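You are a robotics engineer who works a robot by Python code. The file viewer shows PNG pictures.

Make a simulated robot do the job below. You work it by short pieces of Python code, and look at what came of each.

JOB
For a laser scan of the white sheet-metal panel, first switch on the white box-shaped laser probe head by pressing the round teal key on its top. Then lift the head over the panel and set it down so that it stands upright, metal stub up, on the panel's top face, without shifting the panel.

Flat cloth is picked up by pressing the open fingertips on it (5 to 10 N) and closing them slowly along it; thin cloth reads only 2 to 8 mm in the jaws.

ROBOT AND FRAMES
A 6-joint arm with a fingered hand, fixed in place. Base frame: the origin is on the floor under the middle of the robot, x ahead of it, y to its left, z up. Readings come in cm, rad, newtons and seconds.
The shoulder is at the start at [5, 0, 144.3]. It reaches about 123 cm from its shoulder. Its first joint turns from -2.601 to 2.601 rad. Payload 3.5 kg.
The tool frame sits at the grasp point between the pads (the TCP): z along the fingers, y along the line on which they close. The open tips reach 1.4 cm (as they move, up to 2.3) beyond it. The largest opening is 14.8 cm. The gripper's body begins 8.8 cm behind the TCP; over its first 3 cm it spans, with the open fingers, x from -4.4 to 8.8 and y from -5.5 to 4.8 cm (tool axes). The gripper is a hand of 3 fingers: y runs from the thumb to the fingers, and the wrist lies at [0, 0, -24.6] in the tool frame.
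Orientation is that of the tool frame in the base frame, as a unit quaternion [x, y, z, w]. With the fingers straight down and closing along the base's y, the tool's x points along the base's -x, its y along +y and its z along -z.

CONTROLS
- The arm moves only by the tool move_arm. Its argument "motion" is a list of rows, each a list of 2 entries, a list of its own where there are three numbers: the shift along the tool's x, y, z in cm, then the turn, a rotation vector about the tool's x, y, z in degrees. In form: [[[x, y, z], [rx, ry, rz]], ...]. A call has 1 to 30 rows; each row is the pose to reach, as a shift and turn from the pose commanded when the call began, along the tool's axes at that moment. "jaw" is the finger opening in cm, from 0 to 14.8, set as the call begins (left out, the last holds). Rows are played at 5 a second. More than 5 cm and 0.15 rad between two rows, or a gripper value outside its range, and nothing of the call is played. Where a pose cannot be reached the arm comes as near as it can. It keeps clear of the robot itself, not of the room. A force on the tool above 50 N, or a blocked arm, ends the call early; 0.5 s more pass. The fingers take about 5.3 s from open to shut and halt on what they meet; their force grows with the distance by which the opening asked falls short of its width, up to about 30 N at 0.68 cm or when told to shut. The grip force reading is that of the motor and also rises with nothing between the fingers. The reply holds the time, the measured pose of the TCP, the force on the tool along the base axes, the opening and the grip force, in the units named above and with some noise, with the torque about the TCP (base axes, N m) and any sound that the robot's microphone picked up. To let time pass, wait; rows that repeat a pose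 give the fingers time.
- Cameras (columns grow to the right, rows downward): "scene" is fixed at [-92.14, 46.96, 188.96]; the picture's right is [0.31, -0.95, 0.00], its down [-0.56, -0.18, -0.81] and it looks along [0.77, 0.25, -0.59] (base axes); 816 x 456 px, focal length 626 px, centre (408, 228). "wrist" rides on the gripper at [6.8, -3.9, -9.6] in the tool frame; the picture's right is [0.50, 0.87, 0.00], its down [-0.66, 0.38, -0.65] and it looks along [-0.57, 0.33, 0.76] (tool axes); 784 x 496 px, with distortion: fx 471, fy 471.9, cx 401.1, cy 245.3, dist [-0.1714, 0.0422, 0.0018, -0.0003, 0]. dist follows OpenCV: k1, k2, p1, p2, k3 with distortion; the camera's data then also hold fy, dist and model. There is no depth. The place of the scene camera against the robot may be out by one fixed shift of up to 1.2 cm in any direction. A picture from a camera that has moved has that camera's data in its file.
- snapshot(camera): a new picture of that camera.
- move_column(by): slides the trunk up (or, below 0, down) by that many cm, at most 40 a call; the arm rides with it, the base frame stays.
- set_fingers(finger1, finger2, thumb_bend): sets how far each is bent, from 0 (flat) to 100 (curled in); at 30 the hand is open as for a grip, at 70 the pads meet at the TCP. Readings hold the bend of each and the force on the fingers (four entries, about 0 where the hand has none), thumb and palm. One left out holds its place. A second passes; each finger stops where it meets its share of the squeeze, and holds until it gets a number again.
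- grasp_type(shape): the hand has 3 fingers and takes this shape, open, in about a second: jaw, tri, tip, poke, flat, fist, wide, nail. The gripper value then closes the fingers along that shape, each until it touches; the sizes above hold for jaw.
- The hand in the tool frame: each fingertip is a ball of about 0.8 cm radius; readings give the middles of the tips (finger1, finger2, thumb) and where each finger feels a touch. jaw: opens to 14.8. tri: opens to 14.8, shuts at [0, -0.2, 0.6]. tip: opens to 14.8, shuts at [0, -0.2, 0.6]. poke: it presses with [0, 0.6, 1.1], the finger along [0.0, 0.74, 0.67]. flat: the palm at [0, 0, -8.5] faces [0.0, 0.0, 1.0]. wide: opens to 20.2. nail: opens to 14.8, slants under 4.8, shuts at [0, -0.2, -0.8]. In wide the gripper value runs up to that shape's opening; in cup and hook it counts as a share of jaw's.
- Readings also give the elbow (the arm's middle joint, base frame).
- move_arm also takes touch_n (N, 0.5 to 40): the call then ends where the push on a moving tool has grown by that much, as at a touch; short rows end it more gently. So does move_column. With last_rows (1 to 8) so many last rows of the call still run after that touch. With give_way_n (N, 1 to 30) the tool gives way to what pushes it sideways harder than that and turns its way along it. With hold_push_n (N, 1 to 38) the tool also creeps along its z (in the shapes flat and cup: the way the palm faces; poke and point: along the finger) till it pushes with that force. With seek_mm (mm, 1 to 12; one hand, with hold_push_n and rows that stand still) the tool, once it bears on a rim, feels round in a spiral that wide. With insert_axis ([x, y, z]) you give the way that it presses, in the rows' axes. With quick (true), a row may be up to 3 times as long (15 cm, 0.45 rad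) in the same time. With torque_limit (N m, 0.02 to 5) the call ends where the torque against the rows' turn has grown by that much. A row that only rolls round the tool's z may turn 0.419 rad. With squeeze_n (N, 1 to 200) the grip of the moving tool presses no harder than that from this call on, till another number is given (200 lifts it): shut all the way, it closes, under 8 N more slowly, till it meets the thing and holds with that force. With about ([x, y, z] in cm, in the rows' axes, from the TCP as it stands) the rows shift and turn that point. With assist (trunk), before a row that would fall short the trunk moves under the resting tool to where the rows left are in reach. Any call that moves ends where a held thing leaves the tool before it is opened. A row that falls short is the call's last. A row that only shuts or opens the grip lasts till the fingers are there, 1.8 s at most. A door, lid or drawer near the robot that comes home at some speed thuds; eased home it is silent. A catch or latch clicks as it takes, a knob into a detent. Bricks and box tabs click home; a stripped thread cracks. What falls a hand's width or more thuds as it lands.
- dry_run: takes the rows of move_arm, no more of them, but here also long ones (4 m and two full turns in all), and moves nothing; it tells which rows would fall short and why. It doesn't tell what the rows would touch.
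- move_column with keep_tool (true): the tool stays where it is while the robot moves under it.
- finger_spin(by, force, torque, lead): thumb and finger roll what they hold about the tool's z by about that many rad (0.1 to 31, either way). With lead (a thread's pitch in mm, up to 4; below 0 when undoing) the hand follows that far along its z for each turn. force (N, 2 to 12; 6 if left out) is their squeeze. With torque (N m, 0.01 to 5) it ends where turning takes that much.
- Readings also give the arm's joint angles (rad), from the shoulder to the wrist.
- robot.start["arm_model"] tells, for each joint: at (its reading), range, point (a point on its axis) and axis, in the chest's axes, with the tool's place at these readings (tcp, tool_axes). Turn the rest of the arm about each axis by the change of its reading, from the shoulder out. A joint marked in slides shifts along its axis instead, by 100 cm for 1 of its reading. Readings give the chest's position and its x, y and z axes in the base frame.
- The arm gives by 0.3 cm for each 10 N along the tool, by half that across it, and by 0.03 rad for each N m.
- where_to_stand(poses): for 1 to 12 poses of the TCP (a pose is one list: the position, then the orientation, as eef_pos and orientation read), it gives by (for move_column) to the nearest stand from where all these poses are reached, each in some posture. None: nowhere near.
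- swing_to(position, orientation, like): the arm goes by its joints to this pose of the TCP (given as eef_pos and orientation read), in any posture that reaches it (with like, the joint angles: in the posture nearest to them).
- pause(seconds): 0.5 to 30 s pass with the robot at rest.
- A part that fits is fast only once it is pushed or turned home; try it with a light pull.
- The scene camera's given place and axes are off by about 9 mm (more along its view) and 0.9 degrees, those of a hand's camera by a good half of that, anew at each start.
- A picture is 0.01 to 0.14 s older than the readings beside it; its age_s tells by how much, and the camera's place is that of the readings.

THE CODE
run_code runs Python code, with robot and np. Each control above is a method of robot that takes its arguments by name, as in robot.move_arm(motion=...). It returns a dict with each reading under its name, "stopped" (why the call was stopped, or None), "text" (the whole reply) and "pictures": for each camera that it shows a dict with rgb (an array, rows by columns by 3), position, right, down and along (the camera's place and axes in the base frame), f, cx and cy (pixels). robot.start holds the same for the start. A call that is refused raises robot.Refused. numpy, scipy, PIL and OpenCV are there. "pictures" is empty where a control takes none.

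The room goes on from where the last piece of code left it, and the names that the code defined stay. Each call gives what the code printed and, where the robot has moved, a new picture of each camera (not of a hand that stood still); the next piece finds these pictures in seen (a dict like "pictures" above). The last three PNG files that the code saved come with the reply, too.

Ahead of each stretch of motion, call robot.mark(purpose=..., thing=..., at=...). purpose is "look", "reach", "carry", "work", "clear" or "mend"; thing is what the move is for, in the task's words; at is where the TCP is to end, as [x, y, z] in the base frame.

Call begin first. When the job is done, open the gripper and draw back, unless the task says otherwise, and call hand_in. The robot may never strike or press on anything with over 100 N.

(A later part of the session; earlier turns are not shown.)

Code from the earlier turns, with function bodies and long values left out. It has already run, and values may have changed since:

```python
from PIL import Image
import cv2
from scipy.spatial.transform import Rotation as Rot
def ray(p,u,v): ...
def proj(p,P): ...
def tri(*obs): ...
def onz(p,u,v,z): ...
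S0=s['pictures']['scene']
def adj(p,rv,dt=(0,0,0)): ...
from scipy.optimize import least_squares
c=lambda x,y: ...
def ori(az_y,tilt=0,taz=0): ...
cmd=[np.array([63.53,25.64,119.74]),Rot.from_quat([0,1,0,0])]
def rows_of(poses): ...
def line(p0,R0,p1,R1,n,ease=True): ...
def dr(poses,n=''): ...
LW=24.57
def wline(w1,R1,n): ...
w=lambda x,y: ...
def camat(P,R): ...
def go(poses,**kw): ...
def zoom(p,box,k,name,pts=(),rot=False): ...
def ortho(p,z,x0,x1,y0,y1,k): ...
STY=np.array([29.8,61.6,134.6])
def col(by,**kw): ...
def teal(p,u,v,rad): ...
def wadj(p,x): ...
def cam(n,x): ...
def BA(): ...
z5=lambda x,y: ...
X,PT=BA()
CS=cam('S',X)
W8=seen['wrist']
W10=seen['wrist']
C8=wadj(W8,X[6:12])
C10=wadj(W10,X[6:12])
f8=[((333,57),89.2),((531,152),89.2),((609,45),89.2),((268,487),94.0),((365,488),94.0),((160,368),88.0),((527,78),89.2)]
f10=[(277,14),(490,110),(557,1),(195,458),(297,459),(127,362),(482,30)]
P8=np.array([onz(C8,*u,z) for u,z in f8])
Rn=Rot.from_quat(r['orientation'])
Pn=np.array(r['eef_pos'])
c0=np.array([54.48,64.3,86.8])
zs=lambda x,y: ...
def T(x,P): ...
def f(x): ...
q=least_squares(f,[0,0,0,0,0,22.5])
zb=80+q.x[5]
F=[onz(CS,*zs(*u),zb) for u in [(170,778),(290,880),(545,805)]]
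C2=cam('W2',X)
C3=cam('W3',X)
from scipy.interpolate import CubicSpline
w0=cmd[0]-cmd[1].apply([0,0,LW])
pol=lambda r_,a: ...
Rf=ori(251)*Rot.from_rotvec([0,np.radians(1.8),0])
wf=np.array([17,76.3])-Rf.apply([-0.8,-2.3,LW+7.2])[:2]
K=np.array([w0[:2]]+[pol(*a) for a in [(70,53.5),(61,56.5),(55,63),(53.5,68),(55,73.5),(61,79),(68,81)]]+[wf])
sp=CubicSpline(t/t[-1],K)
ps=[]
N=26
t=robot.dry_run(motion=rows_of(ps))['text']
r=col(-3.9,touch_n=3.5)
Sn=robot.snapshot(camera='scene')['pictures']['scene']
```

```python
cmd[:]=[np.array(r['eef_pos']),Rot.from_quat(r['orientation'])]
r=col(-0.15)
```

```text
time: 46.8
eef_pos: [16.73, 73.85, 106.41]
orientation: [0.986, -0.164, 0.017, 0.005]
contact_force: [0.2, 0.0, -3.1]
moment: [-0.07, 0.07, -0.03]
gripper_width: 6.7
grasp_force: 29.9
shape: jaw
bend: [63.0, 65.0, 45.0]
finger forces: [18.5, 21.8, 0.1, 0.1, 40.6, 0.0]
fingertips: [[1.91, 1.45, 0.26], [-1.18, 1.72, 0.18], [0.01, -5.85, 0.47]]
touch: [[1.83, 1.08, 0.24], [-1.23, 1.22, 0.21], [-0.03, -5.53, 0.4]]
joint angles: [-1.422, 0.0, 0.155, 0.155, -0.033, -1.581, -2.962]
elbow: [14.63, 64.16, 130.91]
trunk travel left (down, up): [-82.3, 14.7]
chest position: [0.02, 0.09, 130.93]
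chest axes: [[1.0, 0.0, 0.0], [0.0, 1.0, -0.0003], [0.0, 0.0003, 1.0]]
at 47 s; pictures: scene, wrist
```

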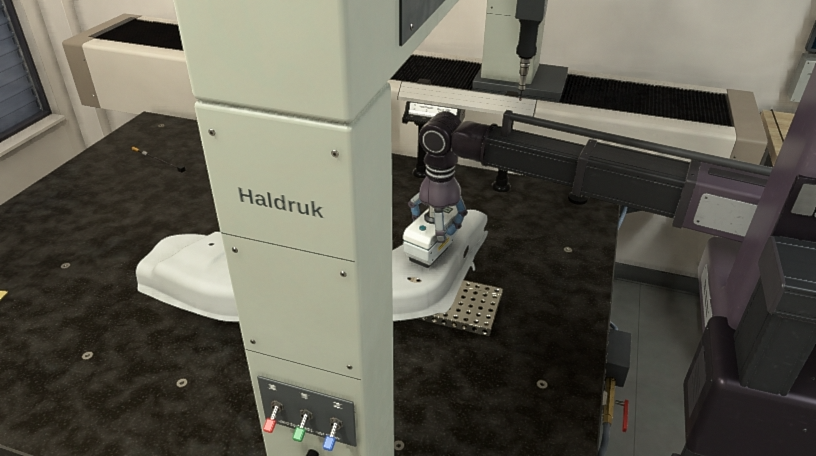

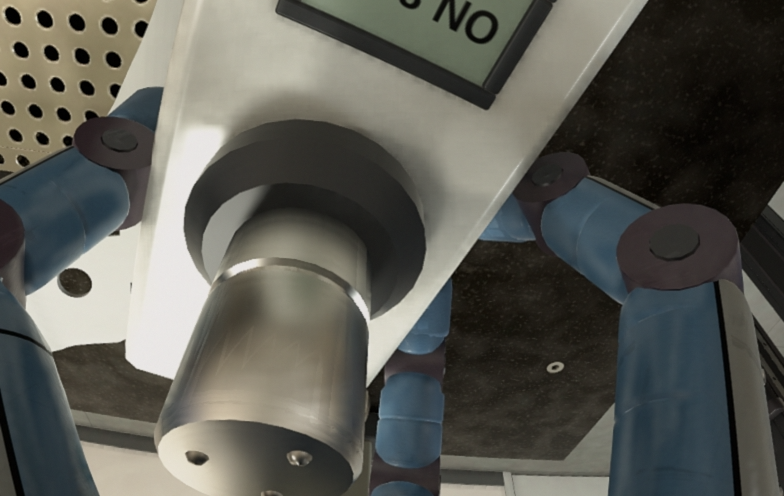

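```python
r=col(-0.2)
if r['contact_force'][2]>-2.2:
    robot.mark(purpose="clear",thing="laser probe head",at=[16.8,73.9,117.5])
    r=go([(cmd[0],cmd[1])]*7,jaw=14.8)
Sn=robot.snapshot(camera='scene')['pictures']['scene']
zoom(Sn,(385,170,515,330),7,'a.png')
```

```text
time: 47.5
eef_pos: [16.78, 73.85, 106.31]
orientation: [0.986, -0.163, 0.018, -0.001]
contact_force: [-0.4, -1.0, 13.2]
moment: [0.4, -0.1, -0.02]
gripper_width: 6.71
grasp_force: 30.0
shape: jaw
bend: [63.0, 65.0, 45.0]
finger forces: [19.0, 22.1, 0.0, 0.0, 40.5, 0.1]
fingertips: [[1.91, 1.45, 0.26], [-1.18, 1.72, 0.18], [0.01, -5.85, 0.47]]
touch: [[1.77, 1.02, 0.28], [-1.25, 1.19, 0.22], [0.06, -5.48, 0.5]]
joint angles: [-1.424, 0.0, 0.154, 0.154, -0.035, -1.571, -2.96]
elbow: [14.8, 64.03, 130.7]
trunk travel left (down, up): [-82.1, 14.9]
chest position: [0.11, -0.18, 130.58]
chest axes: [[1.0, 0.0, 0.0003], [0.0, 1.0, 0.0009], [-0.0003, -0.0009, 1.0]]
time: 51.0
eef_pos: [16.91, 73.96, 106.15]
orientation: [0.986, -0.163, 0.018, -0.001]
contact_force: [-0.1, 0.4, 0.1]
mean force: [0.06, -0.34, 0.71]
moment: [-0.03, 0.0, -0.01]
gripper_width: 14.7
grasp_force: 0.0
shape: jaw
bend: [30.0, 30.0, 30.0]
finger forces: [0.0, 0.1, 0.0, 0.1, 0.0, 0.0]
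fingertips: [[7.14, 4.09, 0.61], [-7.08, 4.05, 0.57], [-0.01, -8.22, 0.53]]
joint angles: [-1.424, 0.0, 0.154, 0.154, -0.037, -1.567, -2.96]
elbow: [14.8, 64.03, 130.7]
joints allow a turn about the tool's z of: [5.934, 0.0]
trunk travel left (down, up): [-82.2, 14.8]
chest position: [0.03, 0.11, 130.55]
chest axes: [[1.0, 0.0, 0.0001], [0.0, 1.0, -0.0002], [-0.0001, 0.0002, 1.0]]
at 51 s; pictures: scene, wrist, a.png
```

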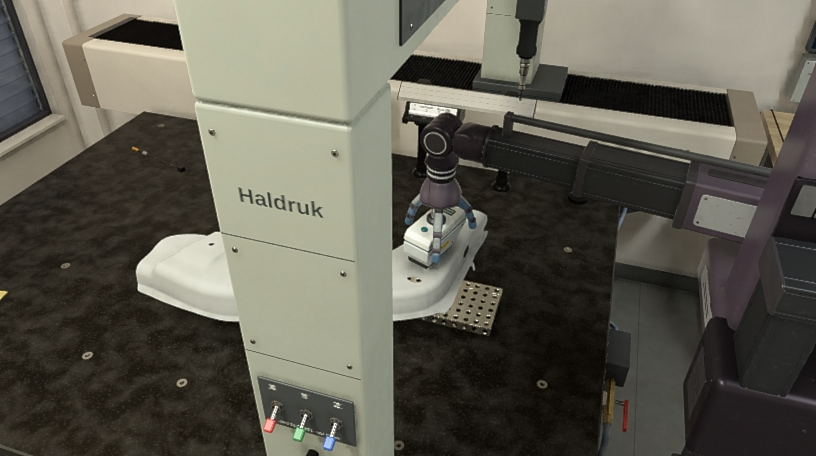

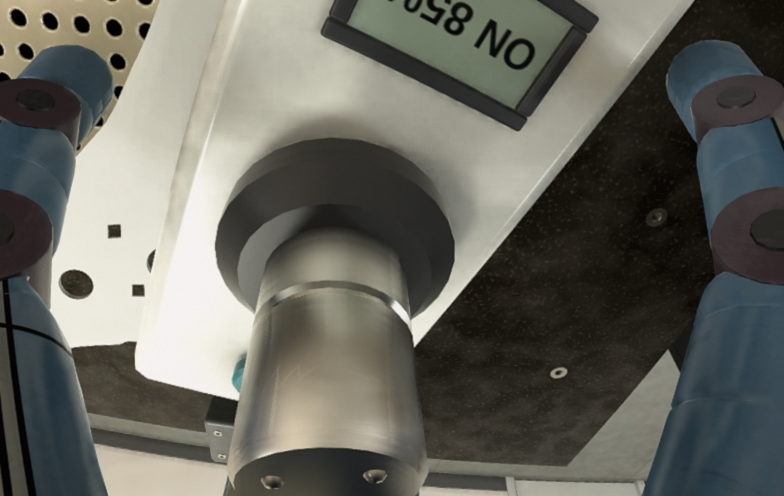

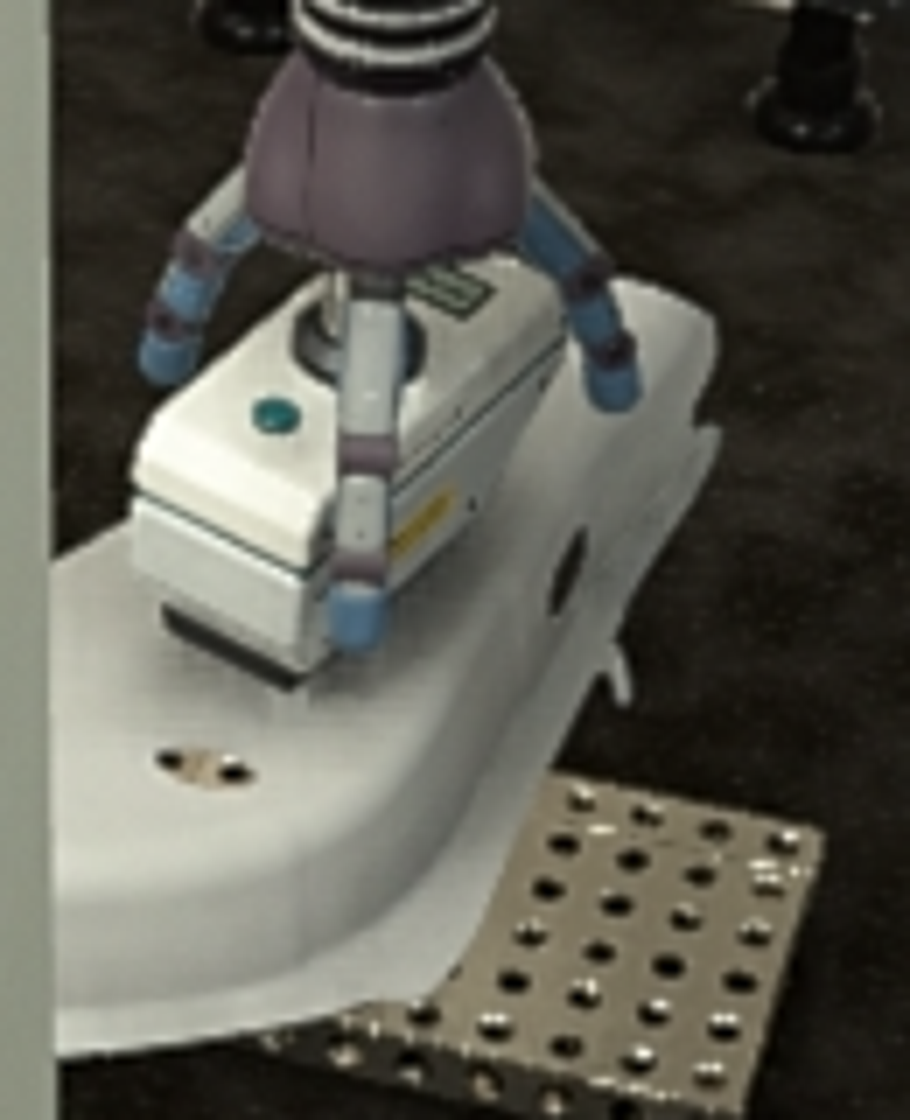

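```python
W11=seen['wrist'];C11=wadj(W11,X[6:12]);S11=Sn
zoom(W8,(0,0,784,496),2,'a.png');zoom(W11,(0,0,784,496),2,'b.png')
zoom(S11,(400,200,470,275),14,'c.png')
```

```text
at 51 s; pictures: a.png, b.png, c.png
```

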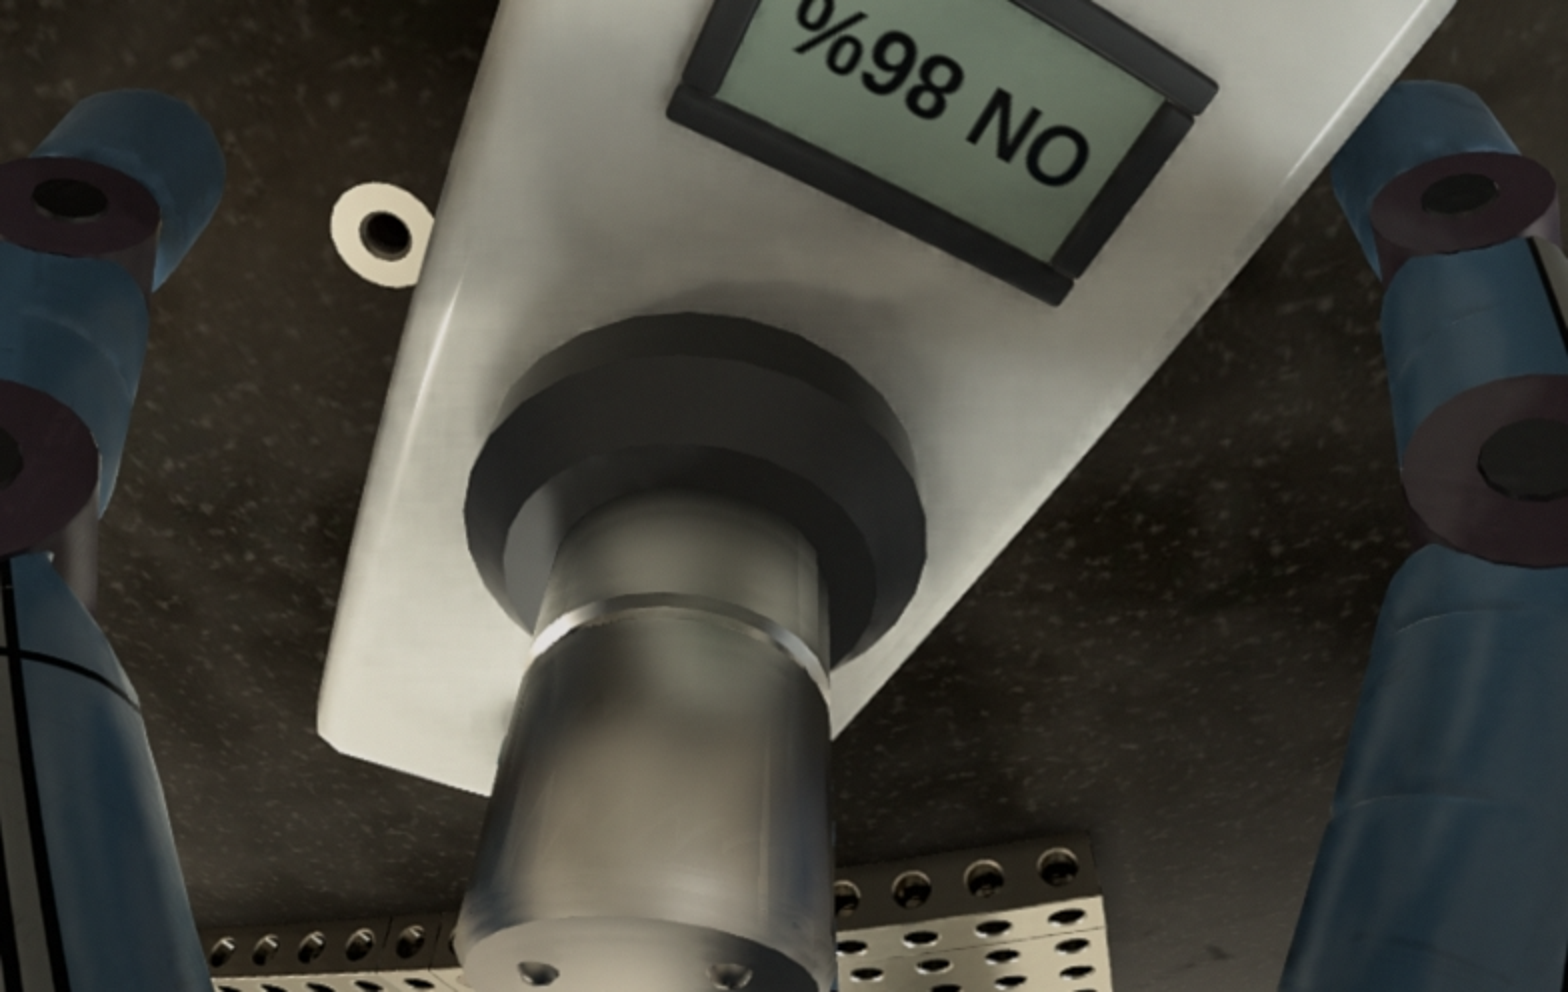

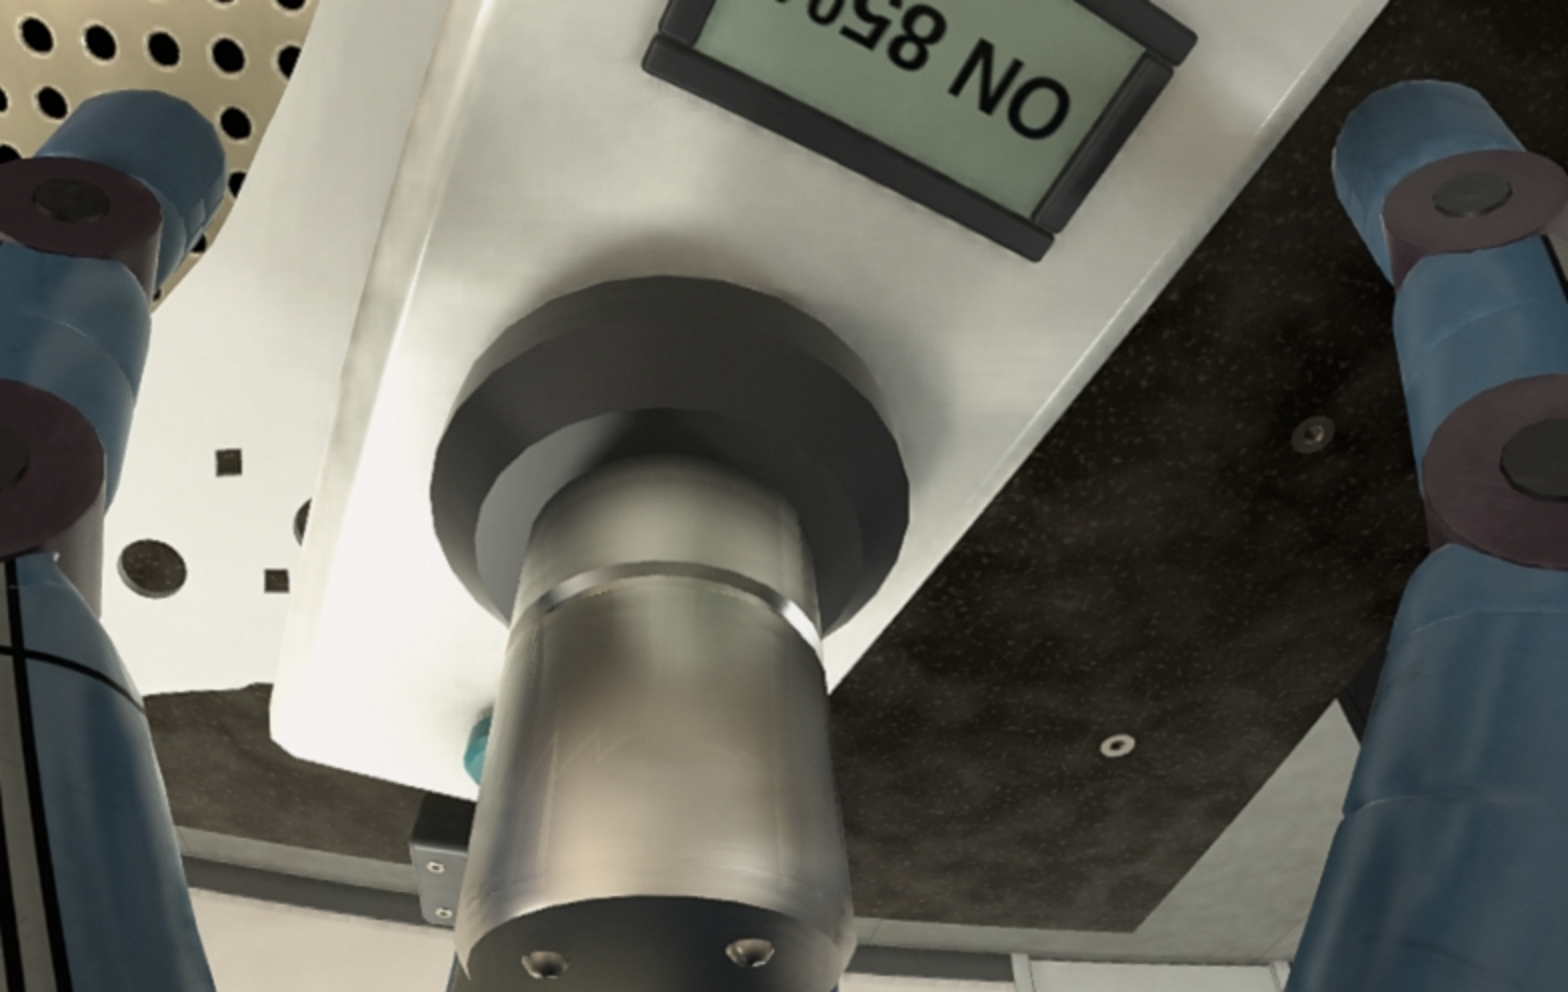

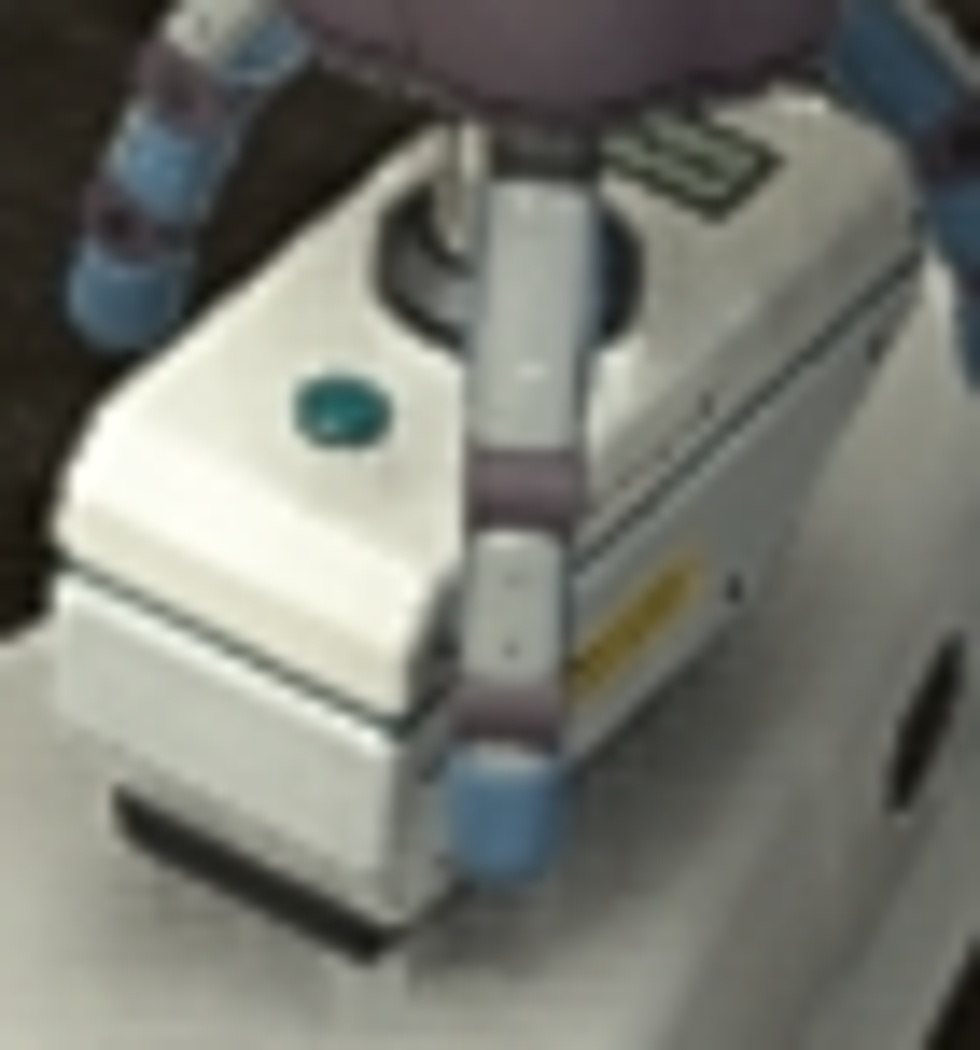

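```python
h=lambda u:np.array(u)/2-.5
pairs=[((667,113),(643,67),89.3),((1061,305),(1039,262),89.3),((1217,90),(1196,39),89.3),((716,97),(693,48),89.2),((1051,264),(1030,219),89.2),((1166,99),(1146,48),89.2),((538,972),(544,964),94),((729,975),(750,953),94),((340,751),(296,756),88.2)]
P8=np.array([onz(C8,*h(a),z) for a,b,z in pairs]);U=np.array([h(b) for a,b,z in pairs])
zs2=lambda x,y:(400+x/14-.5,200+y/14-.5)
for ws in (0,1):
    f=lambda x:np.r_[((proj(C11,T(x,P8))-U)*np.array([1]*8+[.4])[:,None]).ravel(),ws*(proj(CS,T(x,PT['key']))-zs2(342,410))]
    q=least_squares(f,[0,0,.47,-36,11,19]);up=Rot.from_rotvec(q.x[:3]).apply([0,0,1])
    print(np.degrees(up[:2]),np.degrees(np.arccos(up[2])),np.degrees(q.x[2]),q.fun)
e=np.array([-.735,.678,0]);n=np.array([.678,.735,0]);b0=np.array([54.48,64.3,80])
for a in(5.3,-3):
    for b in(2.5,-2.5):print(T(q.x,b0+a*e+b*n))
print([onz(CS,*zs2(*u),99.1) for u in [(118,830),(372,965)]])
# panel holes, from two hand-camera views
z3=lambda x,y:(280+x/5-.5,y/5-.5)
for a,b in [((229,461),(783,673)),((277,580),(880,696)),((152,568),(815,728))]:print(tri((C11,*h(a)),(C3,*z3(*b))))
```

```text
[-1.3  -4.28] 4.479911702850449 26.079777205661145 [-0.42 -0.81  1.16 -0.81 -0.21  0.39 -0.28  0.39  0.46 -0.07 -0.48  0.72
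  0.73  0.01 -0.77  0.02 -0.25  0.44  0.   -0.  ]
[-1.32 -4.29] 4.492055668769347 26.071637785629864 [-0.43 -0.82  1.15 -0.81 -0.21  0.41 -0.29  0.38  0.45 -0.07 -0.47  0.73
  0.74  0.01 -0.77  0.02 -0.27  0.41  0.44 -0.09]
[13.81 79.91 99.33]
[12.39 75.14 98.94]
[21.76 77.54 99.34]
[20.34 72.77 98.95]
[array([13.61, 80.21, 99.1 ]), array([11.67, 75.32, 99.1 ])]
(array([ 9.27, 85.76, 99.04]), [0.01, 0.01])
(array([ 5.62, 85.12, 99.11]), [0.0, 0.0])
(array([ 5.3 , 88.67, 99.1 ]), [0.0, 0.0])
at 51 s; pictures: none, as the robot has not moved
```

```python
cmd[0]=np.array([cmd[0][0],cmd[0][1],r['eef_pos'][2]])
wb=pol(56,81.6)
robot.mark(purpose="clear",thing="laser probe head",at=[float(wb[0]),float(wb[1]),118.2])
r=col(12.0);W12=robot.snapshot(camera='wrist')['pictures']['wrist'];zoom(W12,(0,0,784,496),1,'b.png')
ps=wline(wb,ori(251),8);t=robot.dry_run(motion=rows_of(ps))['text'];print(t)
if not r['stopped'] and 'every row' in t:r=go(ps)
Sn=robot.snapshot(camera='scene')['pictures']['scene']
zoom(Sn,(385,170,515,330),7,'a.png')
print(teal(S11,424,229,6),teal(Sn,424,229,6))
for box in[(130,225,225,320),(395,272,470,325)]:
    g=[cv2.cvtColor(p['rgb'],cv2.COLOR_RGB2GRAY)[box[1]:box[3],box[0]:box[2]].astype(np.float32) for p in(S0,Sn)]
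    print('panel shift px',cv2.findTransformECC(g[0],g[1],np.eye(2,3,dtype=np.float32),cv2.MOTION_TRANSLATION)[1][:,2])
```

```text
time: 53.0
eef_pos: [16.76, 73.81, 118.13]
orientation: [0.986, -0.163, 0.018, -0.001]
contact_force: [0.8, 0.6, 0.3]
moment: [0.03, -0.01, 0.0]
gripper_width: 14.7
grasp_force: 0.0
shape: jaw
bend: [30.0, 30.0, 30.0]
finger forces: [0.0, 0.1, 0.0, 0.0, 0.0, 0.0]
fingertips: [[7.14, 4.09, 0.61], [-7.08, 4.05, 0.57], [-0.01, -8.22, 0.53]]
joint angles: [-1.424, 0.0, 0.154, 0.154, -0.037, -1.567, -2.96]
elbow: [14.35, 63.69, 142.59]
trunk travel left (down, up): [-94.2, 2.8]
chest position: [-0.1, 0.04, 142.69]
chest axes: [[1.0, 0.0, 0.0001], [0.0, 1.0, -0.0004], [-0.0001, 0.0004, 1.0]]
every row is in reach
fingertips at the last pose, as now bent (base frame): [[18.6, 49.2, 117.3], [5.2, 53.8, 117.3], [15.9, 63.1, 117.4]]
time: 55.3
eef_pos: [13.2, 55.22, 118.1]
orientation: [0.987, -0.163, 0.002, -0.005]
contact_force: [0.0, 0.1, 1.0]
moment: [0.02, 0.01, 0.0]
gripper_width: 14.7
grasp_force: 0.0
shape: jaw
bend: [30.0, 30.0, 30.0]
finger forces: [0.0, 0.1, 0.1, 0.0, 0.0, 0.0]
fingertips: [[7.14, 4.09, 0.61], [-7.08, 4.05, 0.57], [-0.01, -8.22, 0.53]]
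joint angles: [-1.424, 0.0, 0.058, 0.058, -0.003, -1.56, -2.96]
elbow: [11.77, 45.41, 142.89]
joints allow a turn about the tool's z of: [0.0, 0.0]
trunk travel left (down, up): [-94.2, 2.8]
chest position: [-0.1, 0.01, 142.72]
chest axes: [[1.0, 0.0, 0.0001], [0.0, 1.0, -0.0002], [-0.0001, 0.0002, 1.0]]
(np.float64(424.0), np.float64(228.66666666666666), np.int64(422), np.int64(426), np.int64(227), np.int64(230)) (np.float64(424.0), np.float64(228.66666666666666), np.int64(422), np.int64(426), np.int64(227), np.int64(230))
panel shift px [-0.  0.]
panel shift px [0.03 0.06]
at 55 s; pictures: scene, wrist, b.png, a.png
```

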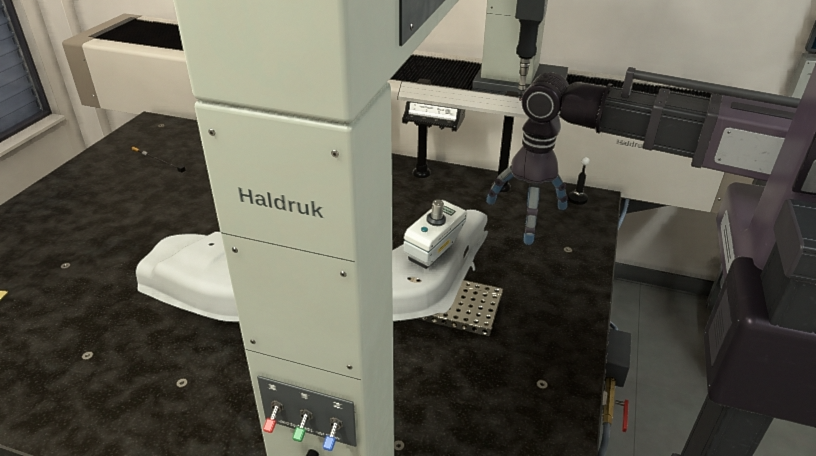

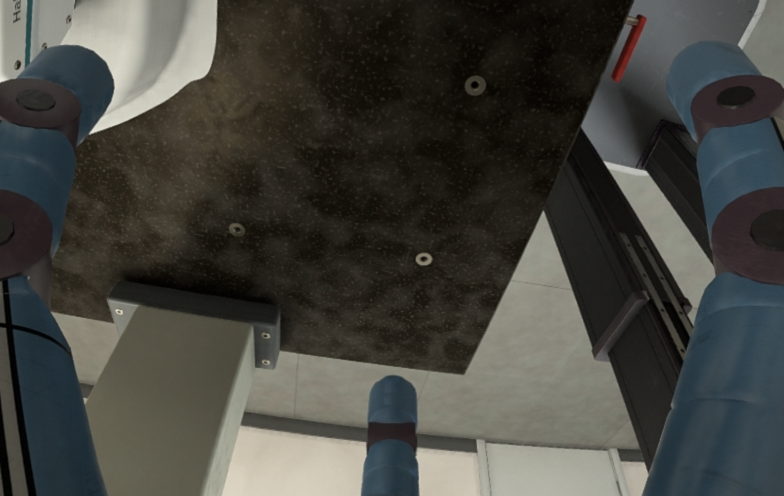

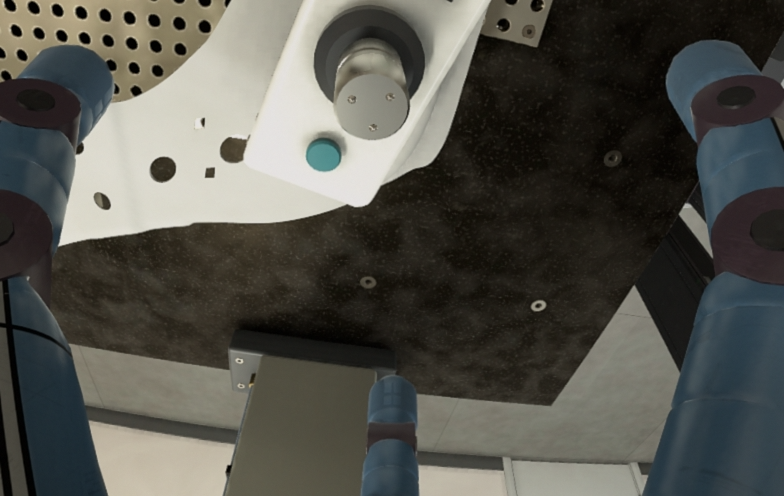

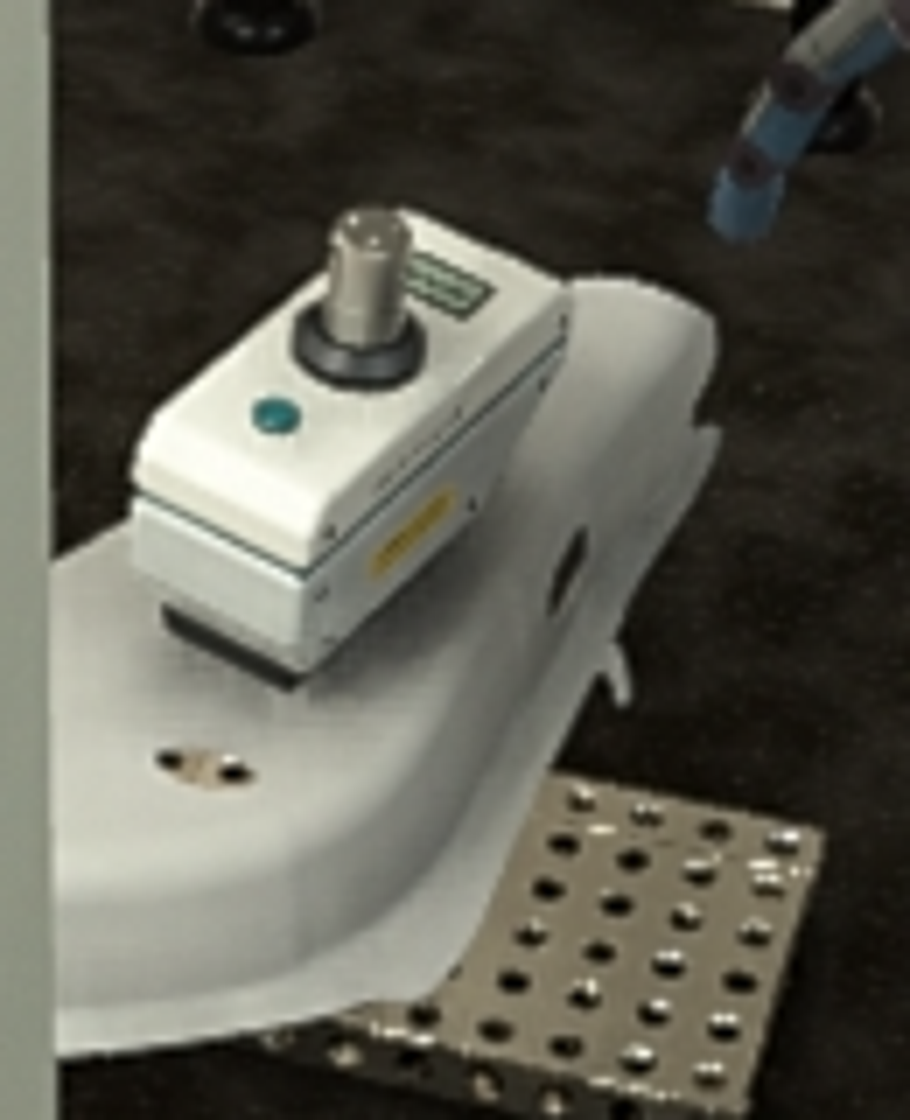

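Request:
hand_in()

```text
Handed in.
```

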